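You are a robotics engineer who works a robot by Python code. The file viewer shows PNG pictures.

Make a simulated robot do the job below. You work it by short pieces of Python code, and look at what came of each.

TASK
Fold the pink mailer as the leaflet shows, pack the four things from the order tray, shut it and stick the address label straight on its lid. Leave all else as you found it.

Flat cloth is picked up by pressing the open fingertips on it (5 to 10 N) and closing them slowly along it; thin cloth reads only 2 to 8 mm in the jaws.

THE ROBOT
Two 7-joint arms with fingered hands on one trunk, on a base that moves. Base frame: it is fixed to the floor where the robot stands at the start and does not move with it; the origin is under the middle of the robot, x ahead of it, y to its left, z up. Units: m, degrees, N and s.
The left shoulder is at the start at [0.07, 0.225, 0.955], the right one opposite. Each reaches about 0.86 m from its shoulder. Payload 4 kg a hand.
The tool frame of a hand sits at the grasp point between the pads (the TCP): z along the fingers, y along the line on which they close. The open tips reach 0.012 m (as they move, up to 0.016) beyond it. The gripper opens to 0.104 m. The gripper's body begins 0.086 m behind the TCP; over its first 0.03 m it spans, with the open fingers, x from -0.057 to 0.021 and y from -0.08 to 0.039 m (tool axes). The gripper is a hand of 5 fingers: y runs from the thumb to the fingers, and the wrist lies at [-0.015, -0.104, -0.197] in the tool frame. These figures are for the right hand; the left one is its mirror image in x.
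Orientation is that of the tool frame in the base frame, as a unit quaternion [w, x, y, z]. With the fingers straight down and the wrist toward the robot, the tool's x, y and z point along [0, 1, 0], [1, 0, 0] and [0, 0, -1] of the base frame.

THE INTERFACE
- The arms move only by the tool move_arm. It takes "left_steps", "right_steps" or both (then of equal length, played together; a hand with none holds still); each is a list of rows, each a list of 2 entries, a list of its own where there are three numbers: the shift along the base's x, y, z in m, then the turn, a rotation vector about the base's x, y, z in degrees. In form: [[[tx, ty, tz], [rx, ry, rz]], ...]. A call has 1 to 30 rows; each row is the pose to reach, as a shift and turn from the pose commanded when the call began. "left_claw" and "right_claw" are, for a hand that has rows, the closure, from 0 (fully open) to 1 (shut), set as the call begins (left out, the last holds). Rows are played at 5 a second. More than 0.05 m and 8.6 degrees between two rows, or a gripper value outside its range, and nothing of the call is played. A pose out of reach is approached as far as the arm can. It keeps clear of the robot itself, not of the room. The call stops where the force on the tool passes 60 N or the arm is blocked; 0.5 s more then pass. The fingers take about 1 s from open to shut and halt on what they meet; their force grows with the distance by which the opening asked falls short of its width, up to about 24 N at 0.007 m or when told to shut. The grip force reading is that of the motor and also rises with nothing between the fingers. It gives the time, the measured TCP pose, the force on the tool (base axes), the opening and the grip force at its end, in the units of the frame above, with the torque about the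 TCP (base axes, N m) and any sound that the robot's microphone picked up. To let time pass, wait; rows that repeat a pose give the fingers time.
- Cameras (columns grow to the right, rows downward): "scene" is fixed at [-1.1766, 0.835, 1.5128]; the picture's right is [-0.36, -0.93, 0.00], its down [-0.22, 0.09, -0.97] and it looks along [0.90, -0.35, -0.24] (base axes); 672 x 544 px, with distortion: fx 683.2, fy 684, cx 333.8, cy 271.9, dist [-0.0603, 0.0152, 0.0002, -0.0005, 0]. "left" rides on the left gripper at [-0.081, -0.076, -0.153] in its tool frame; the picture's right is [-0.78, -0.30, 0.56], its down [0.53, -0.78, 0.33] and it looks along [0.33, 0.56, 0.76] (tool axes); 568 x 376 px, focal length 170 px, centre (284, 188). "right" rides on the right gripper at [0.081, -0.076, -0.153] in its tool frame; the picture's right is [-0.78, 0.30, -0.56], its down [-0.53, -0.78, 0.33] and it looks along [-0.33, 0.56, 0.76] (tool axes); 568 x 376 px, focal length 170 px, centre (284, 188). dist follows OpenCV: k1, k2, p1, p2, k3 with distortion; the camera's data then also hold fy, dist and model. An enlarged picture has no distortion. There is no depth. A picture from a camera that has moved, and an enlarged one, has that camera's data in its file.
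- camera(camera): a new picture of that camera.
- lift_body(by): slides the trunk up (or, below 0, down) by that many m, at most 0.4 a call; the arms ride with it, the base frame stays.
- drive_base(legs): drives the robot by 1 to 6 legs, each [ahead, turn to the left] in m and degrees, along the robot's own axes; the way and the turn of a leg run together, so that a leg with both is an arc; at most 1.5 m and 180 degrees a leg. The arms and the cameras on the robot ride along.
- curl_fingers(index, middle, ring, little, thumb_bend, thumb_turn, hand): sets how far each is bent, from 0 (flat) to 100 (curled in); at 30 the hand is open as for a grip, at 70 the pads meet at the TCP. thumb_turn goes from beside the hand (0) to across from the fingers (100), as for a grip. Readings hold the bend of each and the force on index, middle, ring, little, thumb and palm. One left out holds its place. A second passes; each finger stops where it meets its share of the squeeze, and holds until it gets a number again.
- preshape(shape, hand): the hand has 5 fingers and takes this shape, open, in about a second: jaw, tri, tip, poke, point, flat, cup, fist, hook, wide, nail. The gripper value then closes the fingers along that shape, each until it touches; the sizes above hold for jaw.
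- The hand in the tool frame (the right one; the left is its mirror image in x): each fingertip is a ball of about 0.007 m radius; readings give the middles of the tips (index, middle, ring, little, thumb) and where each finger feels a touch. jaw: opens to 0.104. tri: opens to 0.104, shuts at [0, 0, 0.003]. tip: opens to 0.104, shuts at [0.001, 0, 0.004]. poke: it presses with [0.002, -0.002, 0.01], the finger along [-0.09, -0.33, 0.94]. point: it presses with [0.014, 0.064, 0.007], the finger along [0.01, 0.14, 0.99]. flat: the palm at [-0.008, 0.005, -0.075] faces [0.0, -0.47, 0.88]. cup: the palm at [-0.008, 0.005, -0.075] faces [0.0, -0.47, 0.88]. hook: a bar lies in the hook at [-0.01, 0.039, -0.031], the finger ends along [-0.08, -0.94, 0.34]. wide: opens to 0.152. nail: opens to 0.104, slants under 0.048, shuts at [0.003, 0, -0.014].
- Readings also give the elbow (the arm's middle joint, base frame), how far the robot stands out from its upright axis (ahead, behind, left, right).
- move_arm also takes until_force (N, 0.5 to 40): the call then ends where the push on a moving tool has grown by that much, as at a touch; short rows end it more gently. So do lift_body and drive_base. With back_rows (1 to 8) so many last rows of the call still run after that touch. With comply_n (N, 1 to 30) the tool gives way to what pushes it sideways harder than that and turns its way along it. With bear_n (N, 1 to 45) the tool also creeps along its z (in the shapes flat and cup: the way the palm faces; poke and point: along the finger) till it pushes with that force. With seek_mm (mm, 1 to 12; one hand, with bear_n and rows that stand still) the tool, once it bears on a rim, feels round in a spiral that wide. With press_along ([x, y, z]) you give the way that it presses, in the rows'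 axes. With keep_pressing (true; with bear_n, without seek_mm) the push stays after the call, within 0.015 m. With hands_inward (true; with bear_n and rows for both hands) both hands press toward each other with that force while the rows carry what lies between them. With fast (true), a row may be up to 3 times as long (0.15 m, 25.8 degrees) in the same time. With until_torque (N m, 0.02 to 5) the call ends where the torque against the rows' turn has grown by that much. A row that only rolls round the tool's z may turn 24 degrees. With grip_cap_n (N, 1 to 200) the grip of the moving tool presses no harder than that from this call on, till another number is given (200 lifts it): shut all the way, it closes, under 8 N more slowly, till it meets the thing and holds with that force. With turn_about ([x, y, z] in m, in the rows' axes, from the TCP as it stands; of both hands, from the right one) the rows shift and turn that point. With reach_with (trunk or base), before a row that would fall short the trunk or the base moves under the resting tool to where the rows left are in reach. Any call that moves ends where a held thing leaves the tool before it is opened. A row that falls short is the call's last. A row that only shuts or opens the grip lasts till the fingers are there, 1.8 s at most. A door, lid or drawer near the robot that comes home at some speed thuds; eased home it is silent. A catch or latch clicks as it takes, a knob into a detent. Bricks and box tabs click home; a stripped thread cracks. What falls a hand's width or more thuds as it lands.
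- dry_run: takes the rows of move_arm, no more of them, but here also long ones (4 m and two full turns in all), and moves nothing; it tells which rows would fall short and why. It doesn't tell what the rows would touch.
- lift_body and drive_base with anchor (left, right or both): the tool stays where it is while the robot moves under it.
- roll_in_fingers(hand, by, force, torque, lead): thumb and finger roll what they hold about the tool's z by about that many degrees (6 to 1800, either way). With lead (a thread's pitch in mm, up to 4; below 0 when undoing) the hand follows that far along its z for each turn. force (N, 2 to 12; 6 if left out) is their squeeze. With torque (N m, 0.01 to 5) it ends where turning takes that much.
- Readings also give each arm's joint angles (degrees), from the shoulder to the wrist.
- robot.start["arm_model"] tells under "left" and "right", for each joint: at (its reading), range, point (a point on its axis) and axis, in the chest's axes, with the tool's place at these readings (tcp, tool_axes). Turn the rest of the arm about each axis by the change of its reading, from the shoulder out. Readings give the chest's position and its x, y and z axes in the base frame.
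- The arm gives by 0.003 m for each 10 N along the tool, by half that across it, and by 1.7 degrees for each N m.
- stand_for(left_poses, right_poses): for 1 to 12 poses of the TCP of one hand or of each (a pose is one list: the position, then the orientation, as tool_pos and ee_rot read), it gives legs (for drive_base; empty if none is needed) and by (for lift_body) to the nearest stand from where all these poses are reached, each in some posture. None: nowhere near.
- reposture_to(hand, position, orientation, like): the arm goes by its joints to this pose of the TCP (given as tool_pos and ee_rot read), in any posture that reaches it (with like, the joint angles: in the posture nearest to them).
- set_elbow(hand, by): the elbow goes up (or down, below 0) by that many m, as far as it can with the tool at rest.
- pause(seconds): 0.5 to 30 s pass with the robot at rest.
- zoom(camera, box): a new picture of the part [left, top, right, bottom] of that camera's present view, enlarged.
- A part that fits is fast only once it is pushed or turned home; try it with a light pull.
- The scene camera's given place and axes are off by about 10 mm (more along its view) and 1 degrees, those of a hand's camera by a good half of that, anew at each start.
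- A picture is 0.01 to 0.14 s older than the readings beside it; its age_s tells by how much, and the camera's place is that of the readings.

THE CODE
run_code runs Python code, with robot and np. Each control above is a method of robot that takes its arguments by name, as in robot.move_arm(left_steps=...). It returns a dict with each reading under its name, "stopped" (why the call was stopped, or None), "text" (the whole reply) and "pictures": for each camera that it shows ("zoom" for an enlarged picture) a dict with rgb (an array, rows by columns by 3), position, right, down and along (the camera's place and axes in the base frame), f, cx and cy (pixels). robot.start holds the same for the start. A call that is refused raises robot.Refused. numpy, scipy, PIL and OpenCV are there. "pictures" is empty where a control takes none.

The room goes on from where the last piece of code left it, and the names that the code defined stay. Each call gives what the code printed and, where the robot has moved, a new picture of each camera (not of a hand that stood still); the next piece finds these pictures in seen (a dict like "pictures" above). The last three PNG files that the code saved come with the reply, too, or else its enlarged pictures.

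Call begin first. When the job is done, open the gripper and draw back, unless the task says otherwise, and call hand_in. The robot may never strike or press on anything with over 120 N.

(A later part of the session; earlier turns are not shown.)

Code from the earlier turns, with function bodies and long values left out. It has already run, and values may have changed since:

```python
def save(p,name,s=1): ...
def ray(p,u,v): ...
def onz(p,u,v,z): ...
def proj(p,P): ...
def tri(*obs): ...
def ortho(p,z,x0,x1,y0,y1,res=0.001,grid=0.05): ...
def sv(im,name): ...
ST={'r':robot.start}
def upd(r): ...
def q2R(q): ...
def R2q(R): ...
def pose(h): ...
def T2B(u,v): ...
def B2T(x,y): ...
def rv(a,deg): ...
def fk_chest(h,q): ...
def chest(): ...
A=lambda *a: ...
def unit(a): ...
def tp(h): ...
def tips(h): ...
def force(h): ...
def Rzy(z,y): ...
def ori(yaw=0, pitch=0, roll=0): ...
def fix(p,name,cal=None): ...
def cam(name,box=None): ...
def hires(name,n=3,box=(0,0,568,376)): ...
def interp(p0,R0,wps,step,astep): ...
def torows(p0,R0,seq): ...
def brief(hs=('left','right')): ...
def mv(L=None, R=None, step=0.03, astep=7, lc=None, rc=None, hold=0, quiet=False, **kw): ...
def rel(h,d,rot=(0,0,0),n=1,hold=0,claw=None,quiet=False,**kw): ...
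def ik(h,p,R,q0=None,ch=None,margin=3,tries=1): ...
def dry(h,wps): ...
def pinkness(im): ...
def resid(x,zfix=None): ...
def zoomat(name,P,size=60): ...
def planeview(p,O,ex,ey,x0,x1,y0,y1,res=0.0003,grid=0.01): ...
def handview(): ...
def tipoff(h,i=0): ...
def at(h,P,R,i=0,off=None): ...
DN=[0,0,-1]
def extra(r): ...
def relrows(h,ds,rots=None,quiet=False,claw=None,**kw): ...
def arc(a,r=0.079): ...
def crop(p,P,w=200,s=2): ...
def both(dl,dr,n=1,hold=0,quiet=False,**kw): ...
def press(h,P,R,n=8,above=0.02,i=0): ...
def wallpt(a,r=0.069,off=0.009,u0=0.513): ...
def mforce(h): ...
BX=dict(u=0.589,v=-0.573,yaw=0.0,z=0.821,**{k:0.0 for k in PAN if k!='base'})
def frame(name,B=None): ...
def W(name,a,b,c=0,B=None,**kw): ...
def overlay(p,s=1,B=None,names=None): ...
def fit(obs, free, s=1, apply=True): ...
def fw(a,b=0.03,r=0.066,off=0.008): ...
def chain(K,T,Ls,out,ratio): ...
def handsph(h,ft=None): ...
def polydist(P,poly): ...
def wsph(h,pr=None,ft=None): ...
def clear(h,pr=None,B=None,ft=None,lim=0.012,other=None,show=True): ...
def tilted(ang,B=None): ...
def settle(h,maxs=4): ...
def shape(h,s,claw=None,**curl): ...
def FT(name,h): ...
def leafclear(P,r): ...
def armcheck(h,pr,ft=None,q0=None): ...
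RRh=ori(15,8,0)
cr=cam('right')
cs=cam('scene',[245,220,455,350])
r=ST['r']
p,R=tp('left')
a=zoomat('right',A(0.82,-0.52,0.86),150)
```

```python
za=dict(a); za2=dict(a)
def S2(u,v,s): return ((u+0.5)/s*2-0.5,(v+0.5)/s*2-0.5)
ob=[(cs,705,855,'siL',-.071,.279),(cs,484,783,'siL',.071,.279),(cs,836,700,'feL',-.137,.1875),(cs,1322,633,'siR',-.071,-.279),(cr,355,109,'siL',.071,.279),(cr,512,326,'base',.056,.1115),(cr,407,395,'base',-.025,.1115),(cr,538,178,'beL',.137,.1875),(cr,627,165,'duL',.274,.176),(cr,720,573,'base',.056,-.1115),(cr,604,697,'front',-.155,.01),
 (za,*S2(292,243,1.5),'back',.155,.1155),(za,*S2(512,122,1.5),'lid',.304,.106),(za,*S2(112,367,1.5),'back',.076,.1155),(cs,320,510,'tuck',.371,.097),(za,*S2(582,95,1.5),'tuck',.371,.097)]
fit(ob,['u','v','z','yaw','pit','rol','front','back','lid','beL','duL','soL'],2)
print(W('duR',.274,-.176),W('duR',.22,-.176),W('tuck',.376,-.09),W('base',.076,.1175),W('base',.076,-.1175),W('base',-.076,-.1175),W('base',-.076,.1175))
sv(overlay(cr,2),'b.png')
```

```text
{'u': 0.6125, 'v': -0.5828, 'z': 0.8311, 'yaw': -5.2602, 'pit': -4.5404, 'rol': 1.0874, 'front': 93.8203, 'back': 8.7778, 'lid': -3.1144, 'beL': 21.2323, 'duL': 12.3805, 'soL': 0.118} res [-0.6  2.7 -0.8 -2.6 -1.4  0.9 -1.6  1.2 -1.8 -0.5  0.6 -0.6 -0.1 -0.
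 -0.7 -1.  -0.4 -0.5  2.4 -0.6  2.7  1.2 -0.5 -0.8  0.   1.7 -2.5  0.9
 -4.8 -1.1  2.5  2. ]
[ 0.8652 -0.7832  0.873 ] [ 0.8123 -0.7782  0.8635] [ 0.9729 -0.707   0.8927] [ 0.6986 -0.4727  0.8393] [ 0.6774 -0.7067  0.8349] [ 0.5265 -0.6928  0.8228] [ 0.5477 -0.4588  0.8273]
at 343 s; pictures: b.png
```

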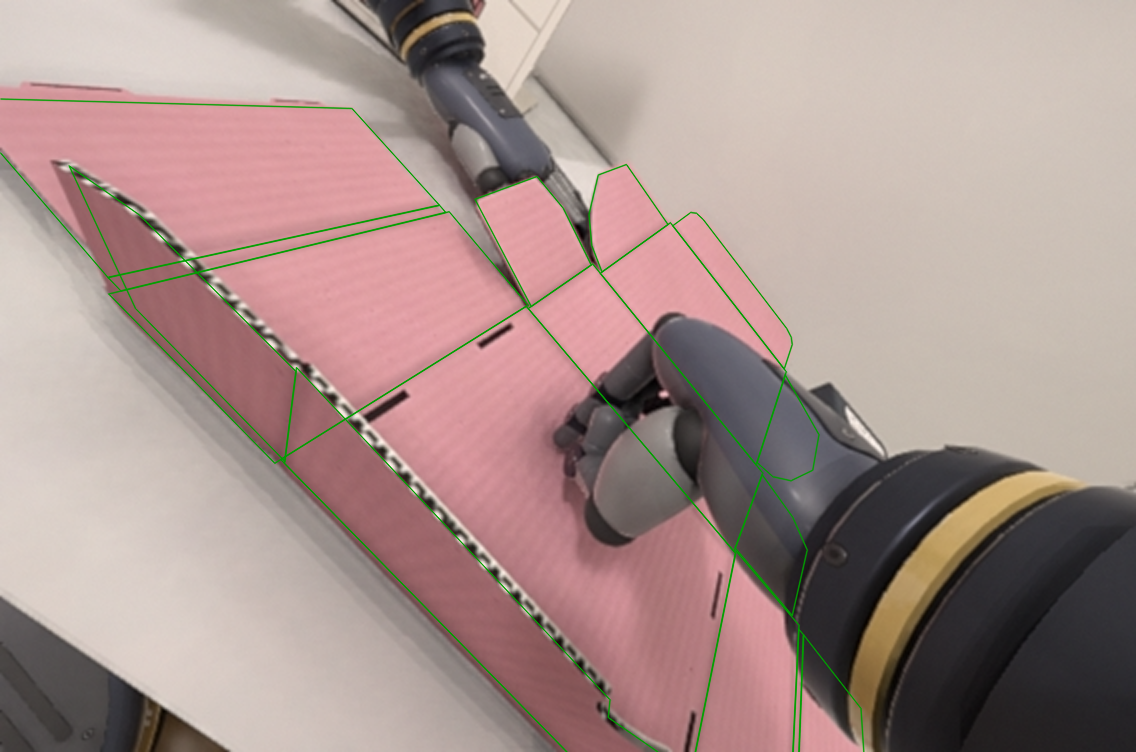

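```python
rel('right',[0,0,0.006],n=2,hold=1); brief(['left'])
both([-0.035,0.02,0],[-0.035,0.02,0],n=8,hold=1)
rel('left',[0.03,-0.012,0.004],n=8,hold=1)
rel('right',[0,0,0.05],n=6,hold=1)
BX.update(u=0.58,v=-0.565,back=0,lid=0,beL=5,duL=0,pit=-8,rol=4,z=0.845,front=88)
cr=cam('right'); cs=cam('scene',[245,220,455,350])
sv(overlay(cs,2),'a.png'); sv(overlay(cr,2),'b.png')
```

```text
R p [ 0.6381 -0.5469  0.8468] z [ 0.14  0.04 -0.99] y [0.95 0.27 0.15] F [-1.2 -0.2  5.8] ff [5.4, 0.1, 0.0, 0.0, 0.0, 0.0] w 0.0 q [ 35  53 -66 116  21 -47  46]
L p [ 0.7805 -0.4138  0.7802] z [ 0.03 -0.44 -0.9 ] y [ 0.06 -0.9   0.44] F [ 0.5  0.8 -4. ] ff [1.8, 2.4, 0.0, 0.1, 0.0, 0.0] w 0.0001 q [ 48  15 -64  43 124 -46 -93]
L p [ 0.745  -0.3927  0.7803] z [ 0.03 -0.44 -0.9 ] y [ 0.06 -0.9   0.44] F [ 0.2  0.1 -1.8] ff [1.0, 0.9, 0.0, 0.0, 0.0, 0.0] w 0.0001 q [ 43  23 -66  59 122 -40 -87]
R p [ 0.6033 -0.53    0.8446] z [ 0.15  0.04 -0.99] y [0.95 0.26 0.15] F [ 0.8 -0.2  4. ] ff [3.2, 0.0, 0.1, 0.1, 0.0, 0.0] w 0.0 q [ 30  54 -66 122  15 -50  51]
L p [ 0.7769 -0.4042  0.7839] z [ 0.02 -0.44 -0.9 ] y [ 0.06 -0.9   0.44] F [ 0.3 -0.1 -2. ] ff [1.7, 0.0, 0.0, 0.0, 0.0, 0.0] w 0.0958 q [ 47  17 -63  47 122 -46 -91]
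R p [ 0.6015 -0.5292  0.8932] z [ 0.14  0.04 -0.99] y [0.95 0.26 0.15] F [-0.3  0.3  0.1] ff [0.0, 0.0, 0.0, 0.0, 0.0, 0.1] w 0.0 q [ 34  56 -63 128  22 -57  49]
at 351 s; pictures: scene, right, left, a.png, b.png
```

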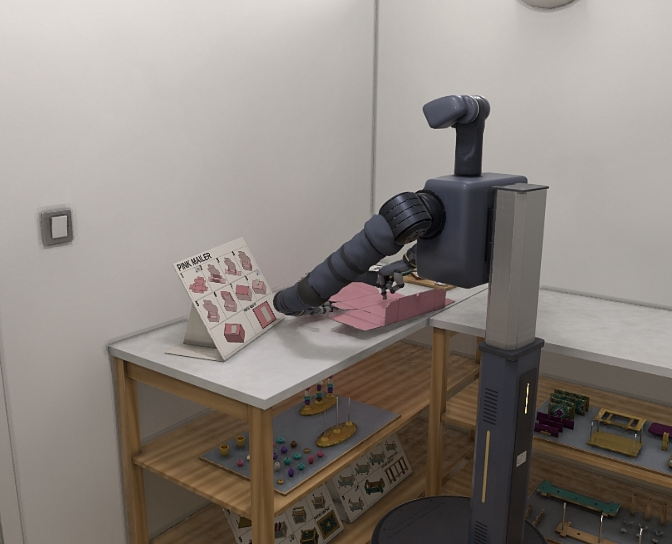

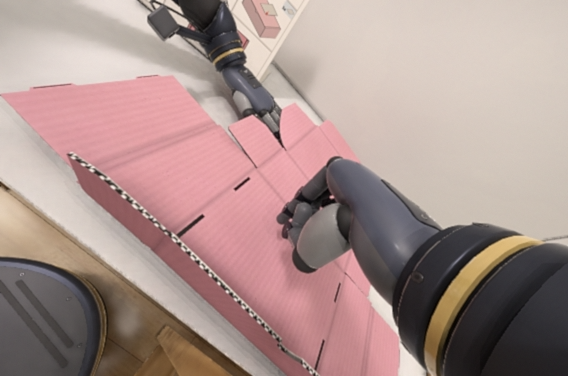

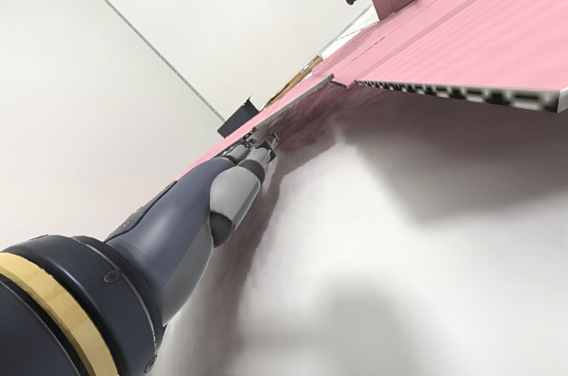

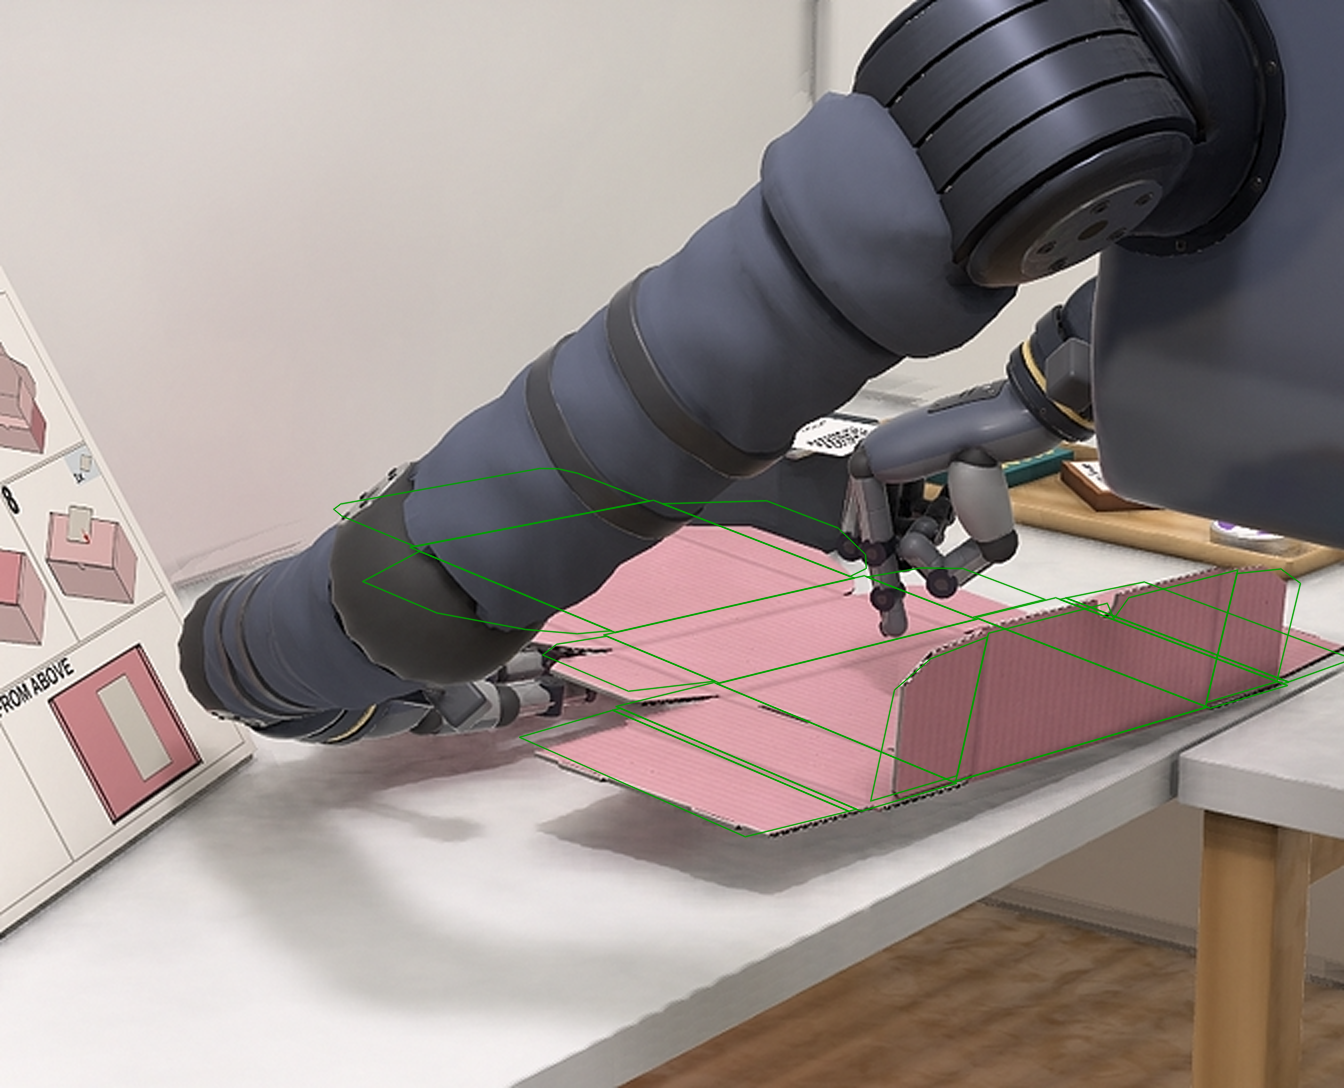

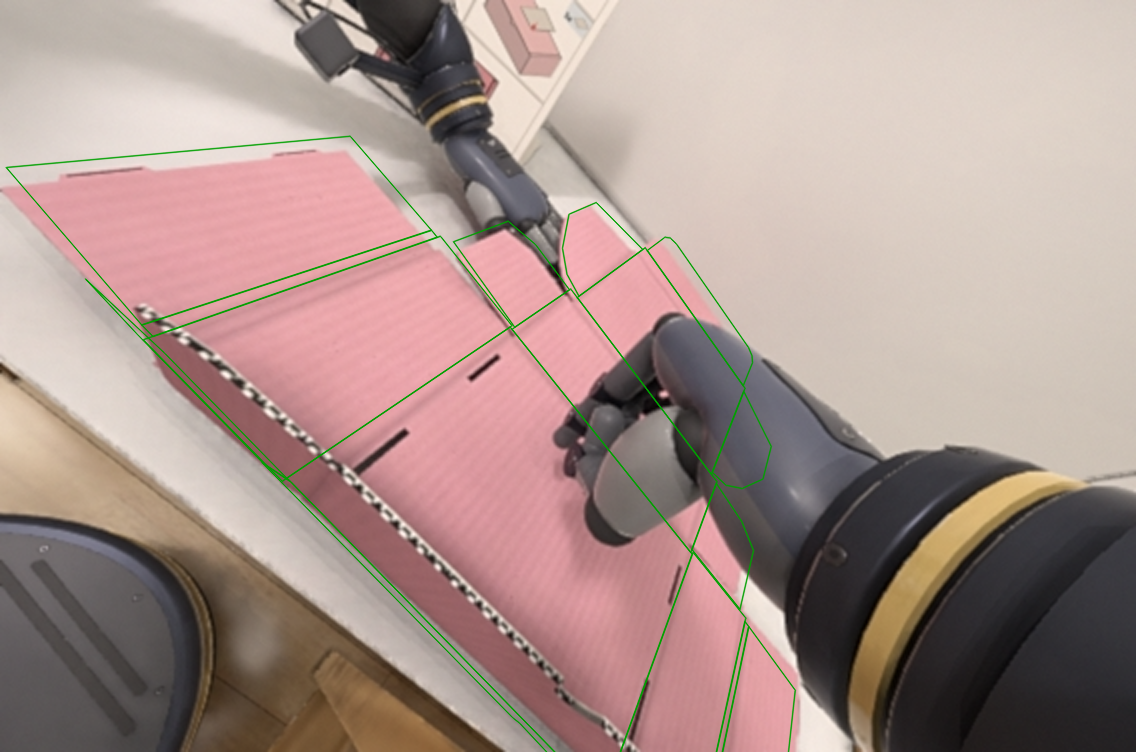

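```python
fit([(cs,765,835,'siL',-.071,.279),(cs,537,754,'siL',.071,.279),(cs,898,685,'feL',-.137,.1875),(cr,348,152,'siL',.071,.279),(cr,2,189,'siL',-.071,.279),(cr,498,356,'base',.056,.1115),(cr,407,431,'base',-.025,.1115),(cr,595,204,'duL',.274,.176),(cr,680,566,'base',.056,-.1115),(cr,647,681,'base',-.025,-.1115),(cr,558,684,'front',-.155,.01)],['u','v','z','yaw','pit','rol','front','back'],2)
Bf=dict(BX,pit=0,rol=0,z=0.821,back=20)
P=W('base',0.048,0.07,0.008,Bf); print(P)
RRh=ori(25,15,0)
clear('right',at('right',P,RRh),Bf,other=wsph('left')); clear('right',at('right',P,RRh),dict(Bf,back=75)); armcheck('right',at('right',P,RRh))
```

```text
{'u': 0.5834, 'v': -0.5727, 'z': 0.8414, 'yaw': -3.1406, 'pit': -5.2179, 'rol': 3.7665, 'front': 93.3019, 'back': 4.69} res [ 1.2  0.5 -1.9 -0.9 -0.8 -1.5 -1.   0.2  0.7  0.9 -0.2  0.1 -1.3 -0.3
 -1.  -0.9 -0.2  0.4 -0.9  0.1  0.6  0.7]
[ 0.6351 -0.5054  0.829 ]
r base/index_tip:0 table/index_tip:2 other/middle/thumb_tip:93
r base/index_tip:0 table/index_tip:2 back/ring:8 back/middle:9 back/little:10
r ik 0.0000 [ 31  51 -67 114  15 -36  43] elbow [ 0.29 -0.8   1.06] wrist [ 0.5  -0.58  0.99] leaf 0.275 0.425 forearm z 0.125
at 351 s; pictures: none, as the robot has not moved
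```

```python
mv(R=at('right',P+A(0.002,0,0.05),RRh),hold=1)
rel('right',[0,0,-0.05],n=16,until_force=12)
print(tips('right')[0]); brief(['left'])
rel('right',[0,0,0],hold=5,bear_n=15,press_along=DN,keep_pressing=True); print(tips('right')[0]); brief()
BX.update(pit=0,rol=0,z=0.821,back=20,front=88)
cr=cam('right'); cs=cam('scene',[245,220,455,350])
sv(overlay(cs,2),'a.png'); sv(overlay(cr,2),'b.png')
```

```text
R p [ 0.636  -0.5067  0.8845] z [ 0.23  0.1  -0.97] y [0.88 0.41 0.25] F [-0.2  0.4 -0.3] ff [0.1, 0.1, 0.0, 0.1, 0.0, 0.0] w 0.0 q [ 36  53 -65 120  23 -43  40]
R p [ 0.6388 -0.5064  0.8353] z [ 0.24  0.11 -0.97] y [0.88 0.41 0.26] F [ 0.6 -0.9  5.2] ff [6.4, 0.1, 0.1, 0.0, 0.1, 0.0] w 0.0 q [ 32  50 -67 113  16 -37  42]
[ 0.6403 -0.504   0.8329]
L p [ 0.7755 -0.4039  0.7827] z [ 0.03 -0.43 -0.9 ] y [ 0.06 -0.9   0.43] F [-0.5  0.5 -3.9] ff [2.8, 0.0, 0.1, 0.1, 1.1, 0.0] w 0.096 q [ 47  17 -63  47 122 -46 -91]
R p [ 0.6417 -0.5058  0.8333] z [ 0.24  0.11 -0.96] y [0.87 0.41 0.27] F [ 1.8 -2.2 13.8] ff [14.2, 0.0, 0.1, 0.0, 0.0, 0.0] w 0.0 q [ 31  50 -66 112  16 -36  42]
[ 0.6399 -0.5028  0.8304]
L p [ 0.7767 -0.4055  0.7839] z [ 0.03 -0.44 -0.9 ] y [ 0.06 -0.9   0.44] F [ 0.5  0.  -3.6] ff [1.8, 0.0, 0.0, 0.0, 1.9, 0.0] w 0.0001 q [ 47  17 -63  47 122 -46 -91]
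R p [ 0.6417 -0.5058  0.8333] z [ 0.24  0.11 -0.96] y [0.87 0.41 0.27] F [ 1.8 -2.2 13.8] ff [14.2, 0.0, 0.1, 0.0, 0.0, 0.0] w 0.0 q [ 31  50 -66 112  16 -36  42]
at 358 s; pictures: scene, right, a.png, b.png
```

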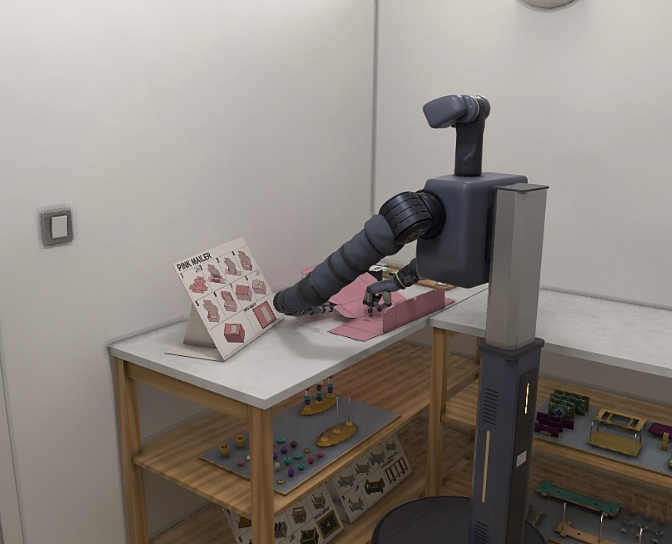

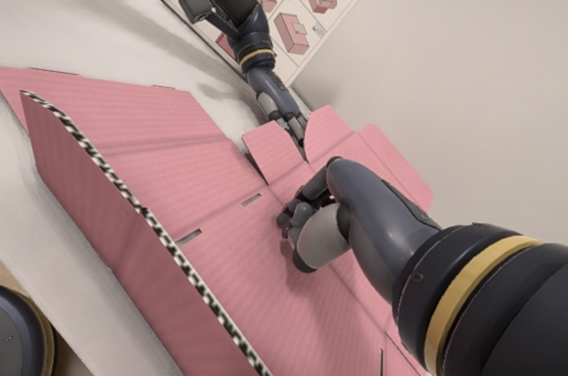

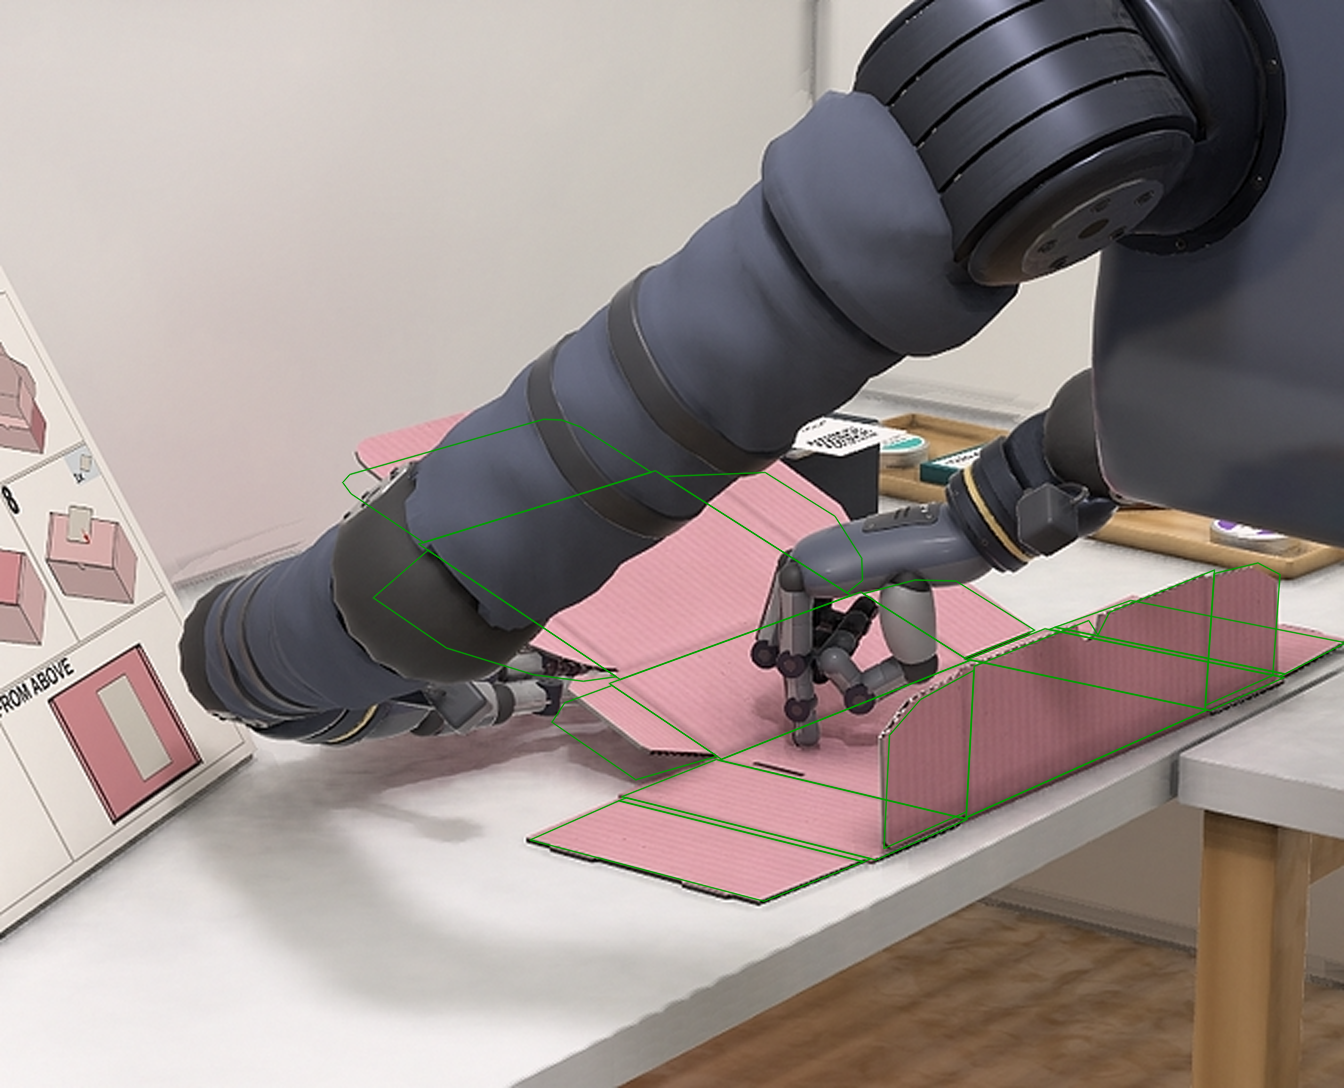

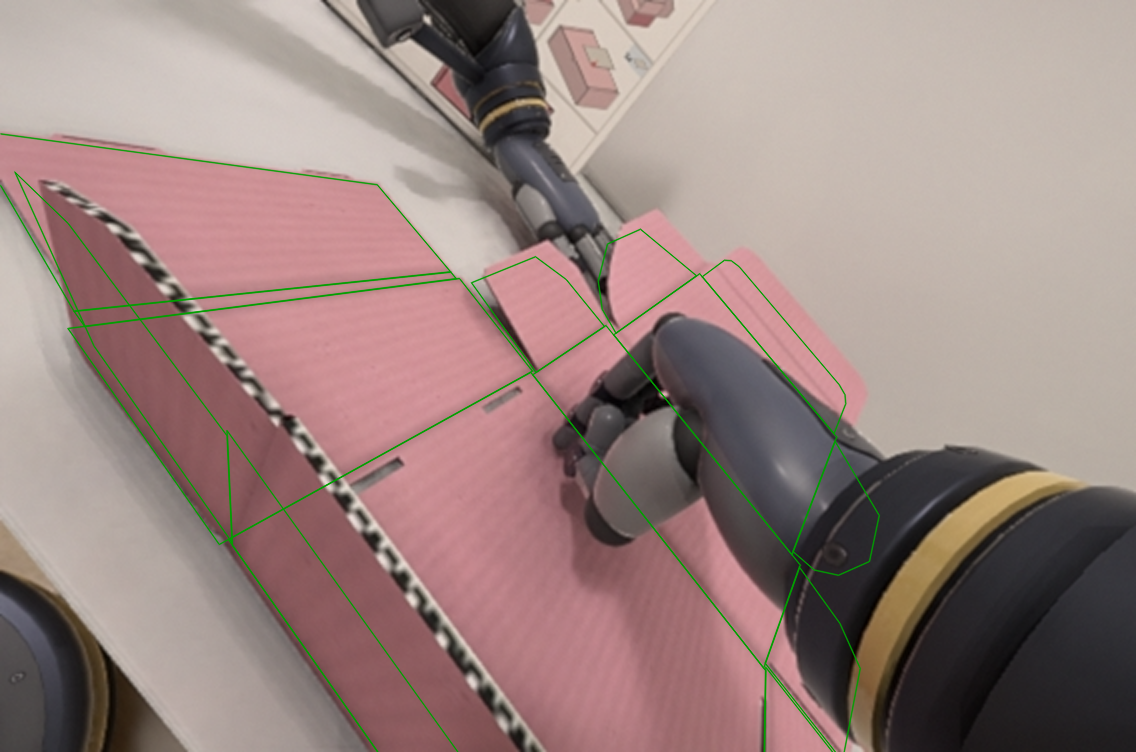

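```python
def touchpose(h,R,name,B,a,b,i=0,bmax=0.125,side=-1,ft=None):
    # hand with tip i over (a,b) of panel, shifted along the normal till it just touches from `side`
    Rp,t=frame(name,B); ft_=np.array(ST['r'][h+'_fingertips'] if ft is None else ft)
    p=Rp@A(a,b,0)+t-R@ft_[i]; S_,N=wsph(h,(p,R),ft); q=(S_[:,:3]-t)@Rp
    m=np.abs(q[:,1])<bmax; d=(side*q[:,2]-S_[:,3]-0.001)[m]; j=d.argmin()
    return (p-side*d[j]*Rp[:,2],R),np.array(N)[m][j],q[m][j]
wp=[];q0=None
for th in np.linspace(26,76,11):
    R=rv([0,1,0],-(th-26)*0.6)@ori(-86,26,0); B=dict(BX,back=th)
    pr,nm,q=touchpose('left',R,'back',B,0.076+0.125,0.07); wp.append(pr)
    if int(th)%10==6: print(th,nm,q); q0=armcheck('left',pr,q0=q0); clear('left',pr,B,other=wsph('right'),lim=0.004)
print(wp[0][0]-tp('left')[0])
for i in (2,5,8,11):
    r=mv(L=wp[max(0,i-3):i],step=0.008,astep=3,hold=2); print(mforce('left'),tips('right')[0],force('right'))
    if np.linalg.norm(mforce('left'))>9: break
BX['back']=75
cr=cam('right'); cs=cam('scene',[245,190,455,350])
sv(overlay(cs,2),'a.png'); sv(overlay(cr,2),'b.png')
```

```text
26.0 index [0.2056 0.1196 0.0182]
l ik 0.0000 [ 50   8 -62  33 123 -48 -96] elbow [ 0.55 -0.11  1.04] wrist [ 0.8  -0.26  0.92] leaf 0.040 0.031 forearm z 0.045
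l duL/palm:-7 duL/index:-2 lid/index:1 duL/thumb:3 duL/thumb_tip:4 other/thumb_tip/middle:86
36.0 index [0.2071 0.1195 0.0181]
l ik 0.0000 [ 49  14 -64  48 120 -41 -92] elbow [ 0.55 -0.08  1.04] wrist [ 0.78 -0.26  0.94] leaf 0.062 0.053 forearm z 0.067
l duL/palm:-7 duL/index:-2 lid/index:1 duL/thumb:1 duL/thumb_tip:2 lid/thumb_tip:3 other/thumb_tip/middle:77
46.0 thumb_tip [0.1734 0.1109 0.0195]
l ik 0.0001 [ 48  19 -66  59 117 -35 -89] elbow [ 0.55 -0.05  1.04] wrist [ 0.77 -0.26  0.96] leaf 0.084 0.075 forearm z 0.086
l duL/palm:-7 duL/index:-1 duL/thumb:0 duL/thumb_tip:0 lid/thumb_tip:1 lid/index:2 other/thumb_tip/middle:69
56.0 thumb_tip [0.175  0.1109 0.0215]
l ik 0.0000 [ 48  23 -68  67 112 -28 -87] elbow [ 0.54 -0.03  1.04] wrist [ 0.75 -0.25  0.97] leaf 0.105 0.098 forearm z 0.102
l duL/palm:-5 duL/thumb:0 duL/thumb_tip:0 lid/thumb_tip:1 duL/index:1 other/thumb_tip/middle:62
66.0 thumb_tip [0.1768 0.111  0.0234]
l ik 0.0000 [ 49  26 -71  76 107 -22 -84] elbow [ 0.54 -0.01  1.05] wrist [ 0.72 -0.25  0.98] leaf 0.128 0.122 forearm z 0.115
l duL/palm:-2 duL/thumb:0 duL/thumb_tip:0 lid/thumb_tip:1 duL/index:3 other/thumb_tip/middle:53
76.0 thumb_tip [0.1787 0.1111 0.0251]
l ik 0.0001 [ 51  30 -76  83 100 -15 -78] elbow [0.54 0.01 1.06] wrist [ 0.7  -0.25  0.99] leaf 0.151 0.147 forearm z 0.124
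l duL/palm:-1 duL/thumb_tip:0 lid/thumb_tip:1 duL/thumb:1 other/thumb_tip/middle:43
[ 0.0171 -0.0315  0.0001]
L p [ 0.7933 -0.4382  0.7955] z [ 0.08 -0.44 -0.9 ] y [ 0.04 -0.9   0.44] F [ 1.4  0.4 -2.3] ff [0.0, 0.0, 0.0, 0.0, 2.3, 1.2] w 0.0963 q [ 50  12 -65  42 124 -44 -93]
[ 1.1086  0.7445 -3.1   ] [ 0.6356 -0.5046  0.8302] [ 1.9762 -0.8152 15.6   ]
L p [ 0.7891 -0.4344  0.8283] z [ 0.22 -0.44 -0.87] y [-0.03 -0.9   0.44] F [ 0.8 -0.5 -2.8] ff [0.0, 0.0, 0.0, 0.0, 3.3, 0.0] w 0.0963 q [ 49  20 -67  60 118 -33 -89]
[ 1.657  -0.4629 -2.56  ] [ 0.6346 -0.5052  0.8303] [ 0.7913 -1.7129 15.6   ]
L p [ 0.7813 -0.4342  0.8549] z [ 0.35 -0.44 -0.83] y [-0.1  -0.9   0.44] F [ 2.4  0.1 -0.8] ff [0.0, 0.0, 0.1, 0.0, 2.7, 0.0] w 0.0963 q [ 49  25 -70  72 111 -25 -85]
[ 2.1359 -0.0233 -2.1   ] [ 0.6349 -0.505   0.8303] [ 1.1198 -1.2108 14.8   ]
L p [ 0.7658 -0.4335  0.8795] z [ 0.47 -0.43 -0.77] y [-0.16 -0.9   0.41] F [ 3.6  0.2 -2.4] ff [0.0, 0.0, 0.0, 0.1, 4.2, 0.0] w 0.0963 q [ 53  30 -79  83 101 -13 -77]
[ 3.8233 -0.1476 -2.23  ] [ 0.6335 -0.5058  0.8294] [-7.2729 -2.5307 16.2   ]
at 366 s; pictures: scene, left, a.png, b.png
```

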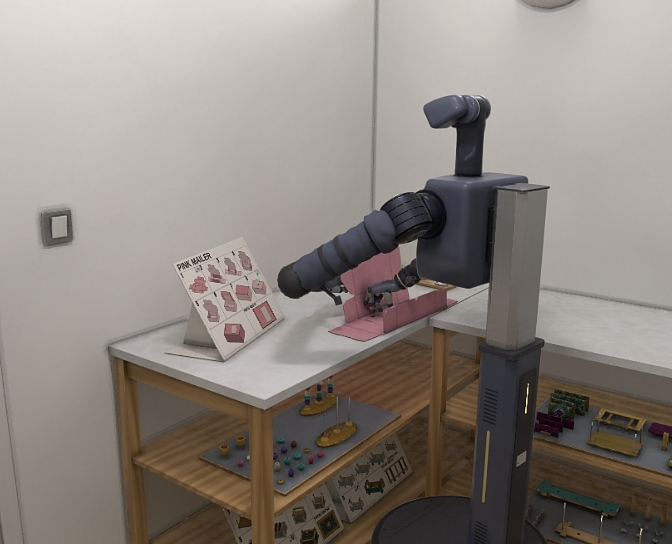

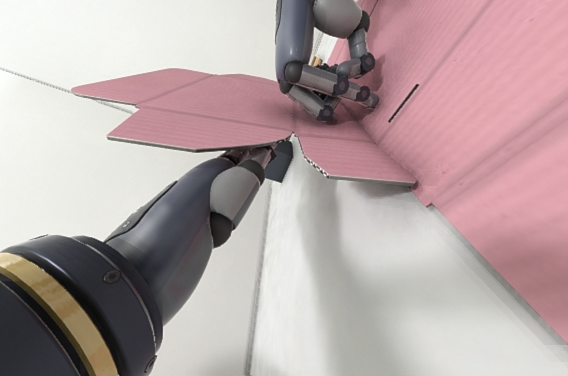

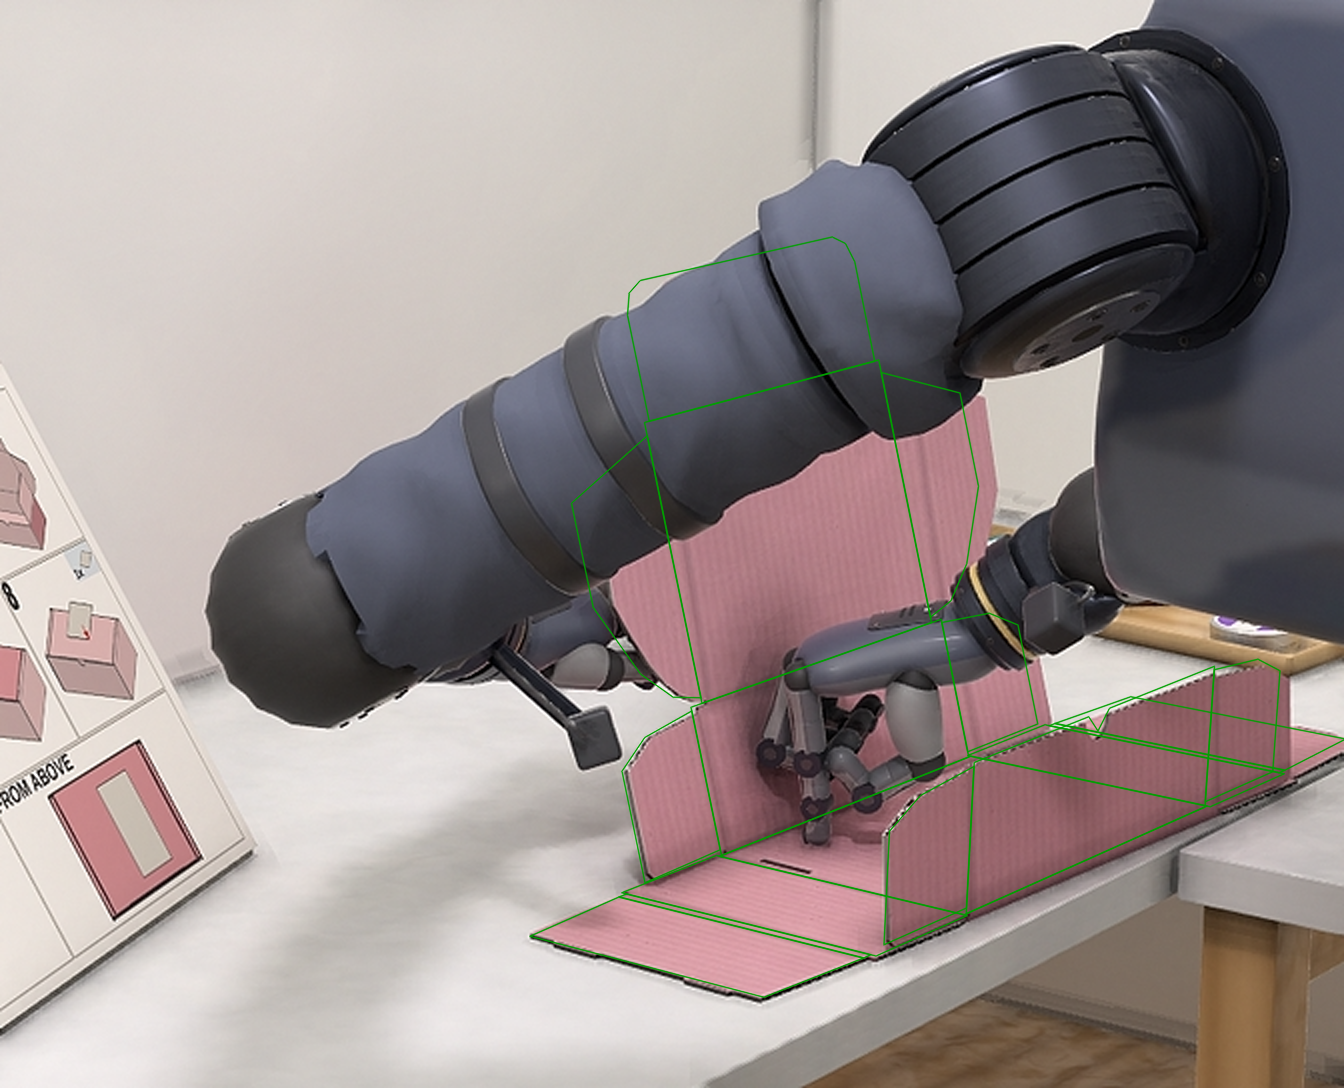

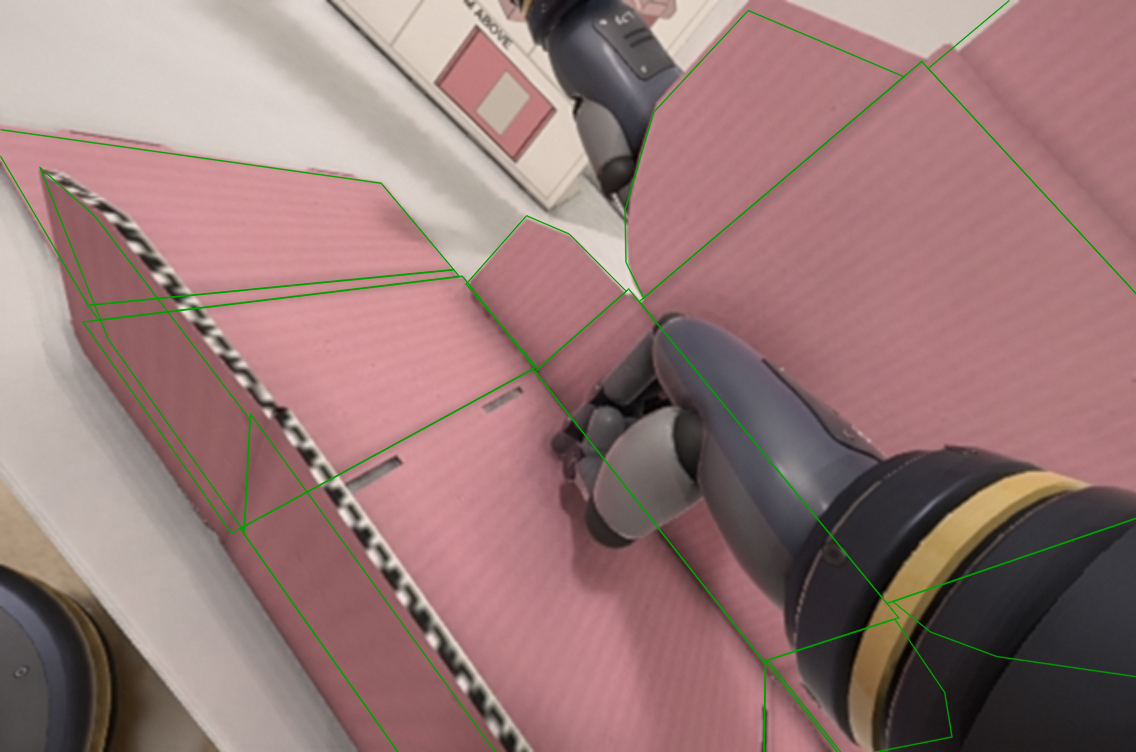

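```python
mv(L=[wp[i] for i in (8,6,4,3)],step=0.01,astep=4,hold=2)
p,R=tp('left')
mv(L=[(p+A(-0.0,0.09,0.02),R),(p+A(-0.04,0.15,0.10),ori(-80,20,0))],step=0.015)
rel('right',[-0.005,0,0.02],n=2,quiet=True)
mv(R=[(A(0.60,-0.52,0.92),ori(25,10,0)),(A(0.54,-0.66,0.99),ori(25,10,0))])
BX.update(back=50,duL=0,beL=0)
cr=cam('right'); cl=cam('left'); cs=cam('scene',[245,190,455,350])
sv(overlay(cs,2),'a.png'); sv(overlay(cr,2),'b.png'); sv(overlay(cl,2),'c.png')
```

```text
L p [ 0.7913 -0.4379  0.8185] z [ 0.17 -0.44 -0.88] y [-0.01 -0.9   0.45] F [ 0.1 -0.3 -0.2] ff [0.0, 0.1, 0.0, 0.0, 0.0, 0.6] w 0.0963 q [ 49  17 -65  54 118 -38 -90]
L p [ 0.7499 -0.2869  0.9181] z [ 0.06 -0.34 -0.94] y [ 0.16 -0.93  0.34] F [ 0.8  0.3 -0.7] ff [0.1, 0.1, 0.1, 0.0, 0.0, 0.0] w 0.0 q [ 57  49 -74  90 113 -37 -56]
R p [ 0.5405 -0.6576  0.9918] z [ 0.16  0.08 -0.98] y [0.89 0.41 0.17] F [-0.4  0.1  0.3] ff [0.1, 0.1, 0.0, 0.1, 0.0, 0.1] w 0.0 q [ 41  94 -60 133  69 -27  14]
at 376 s; pictures: scene, right, left, a.png, b.png, c.png
```

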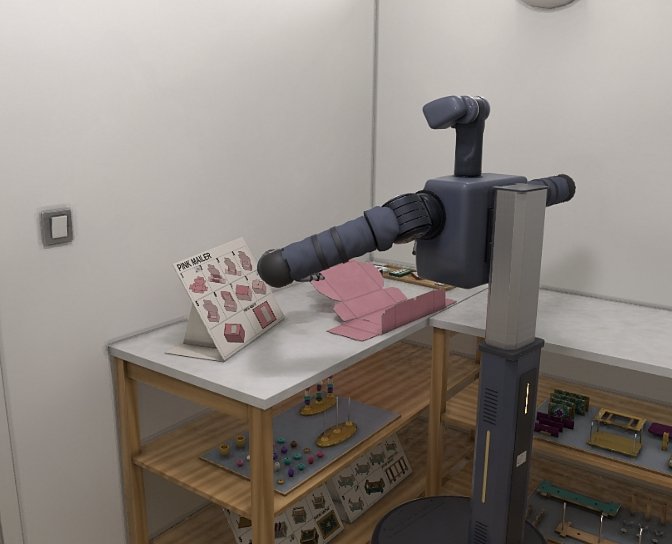

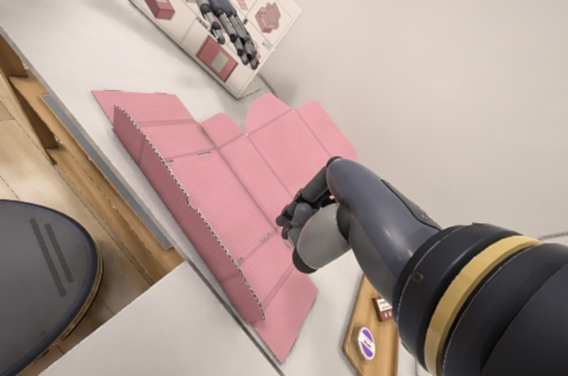

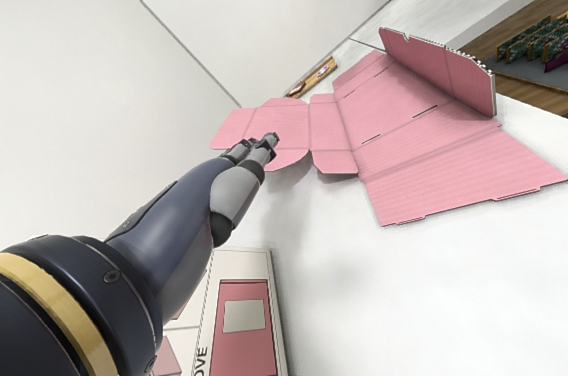

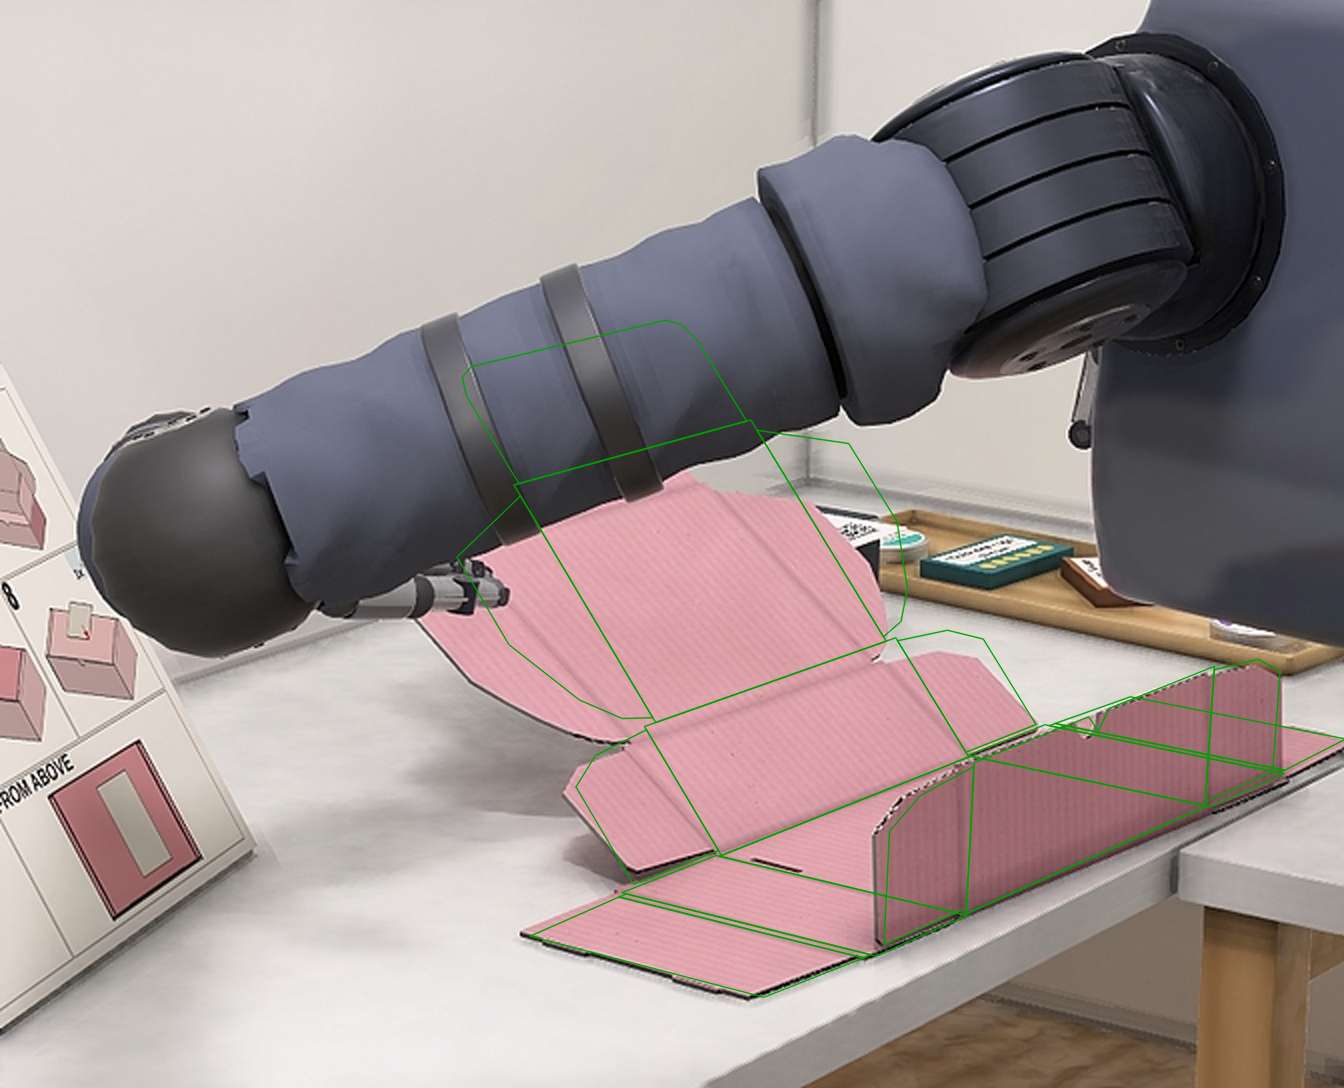

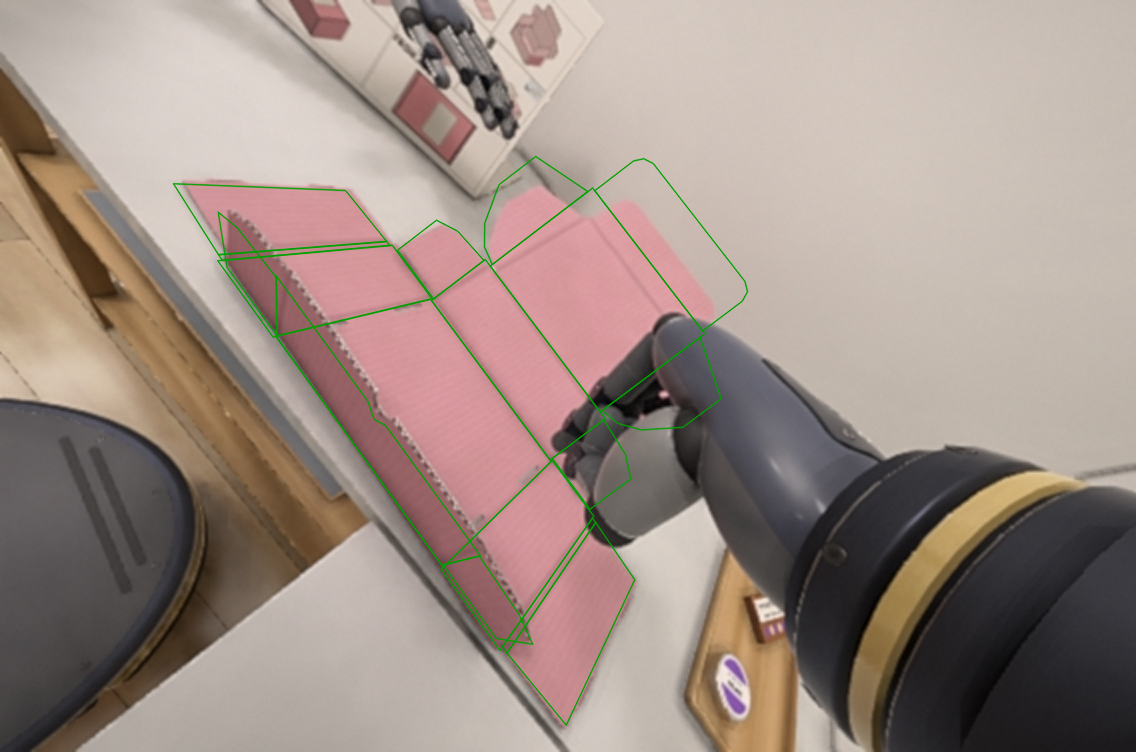

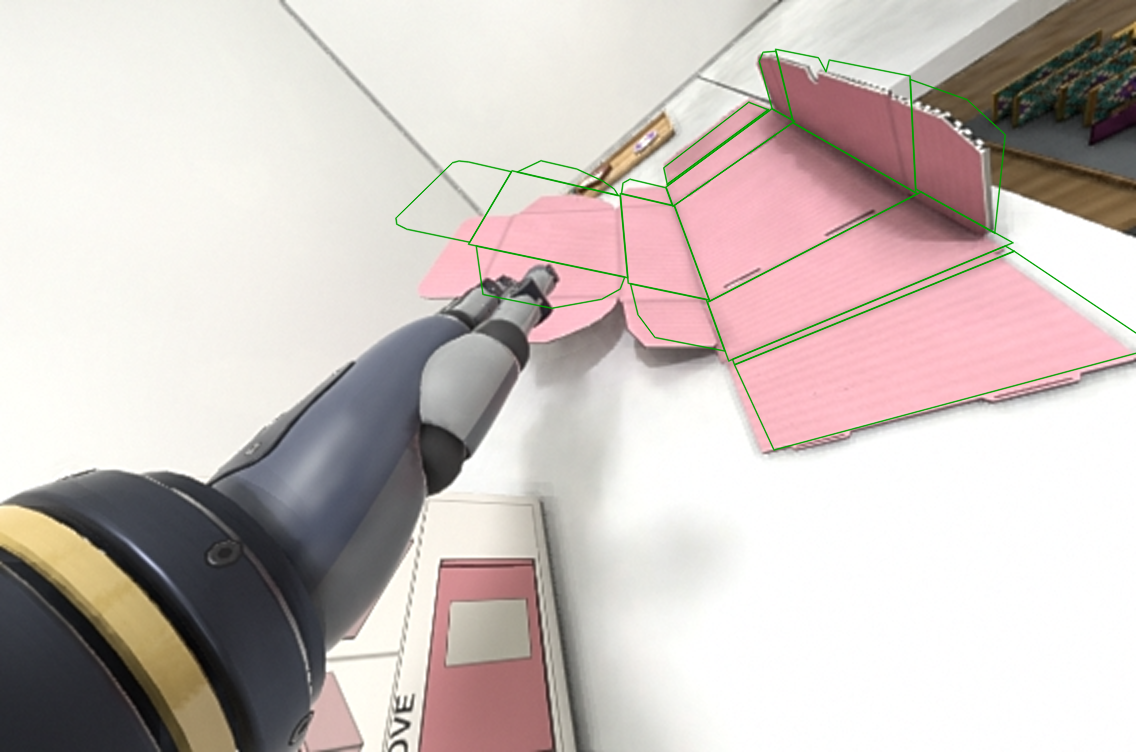

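```python
fit([(cs,750,996,'siL',-.071,.279),(cs,521,933,'siL',.071,.279),(cr,182,183,'siL',-.071,.279),(cr,349,191,'siL',.071,.279),(cr,566,724,'siR',-.071,-.279),(cr,635,580,'siR',.071,-.279),(cl,762,453,'siL',.071,.279),(cl,724,287,'base',.056,.1115),(cl,874,211,'base',-.056,.1115),(cr,537,187,'duL',.274,.176),(cr,589,217,'lid',.304,.106),(cs,815,503,'duR',.274,-.176),(cs,563,793,'beL',.137,.1875),(cr,485,265,'back',.155,.1155),(cs,630,743,'lid',.155,.106)],['u','v','yaw','back','lid','beL'],2)
Rb,tb=frame('base')
for nm,ob in (('feL corner',[(cs,875,833),(cr,228,213),(cl,988,148)]),('notch L',[(cs,1076,722),(cr,380,401),(cl,819,69)]),('feR corner',[(cs,1282,676),(cr,529,629),(cl,758,62)])):
    X,e=tri(*[(p,(u+.5)/2-.5,(v+.5)/2-.5) for p,u,v in ob]); print(nm,(X-tb)@Rb,e)
```

```text
{'u': 0.5843, 'v': -0.5718, 'yaw': -4.1714, 'back': 35.0305, 'lid': 0.4586, 'beL': 6.1905} res [ 0.3 -0.3 -0.2  0.1 -0.3 -0.6  0.7 -0.3 -2.3  2.2 -1.   1.3  0.5 -0.7
  0.9  0.3  0.4  0.2  1.3 -0.2 -0.2  0.4 -4.5 -3.1 -0.7 -0.5  2.6  1.1
  1.   0.3]
feL corner [-0.0759  0.1866  0.0589] [0.0006332980913019236, 0.0005446880005577051, 0.000400414407968168]
notch L [-0.0723  0.0059  0.0754] [0.0015309834109190664, 0.000729942255501127, 0.001559130752094794]
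feR corner [-0.0748 -0.1847  0.0603] [0.0049043745096212805, 0.004108841669585288, 0.0017317802978962294]
at 376 s; pictures: none, as the robot has not moved
```

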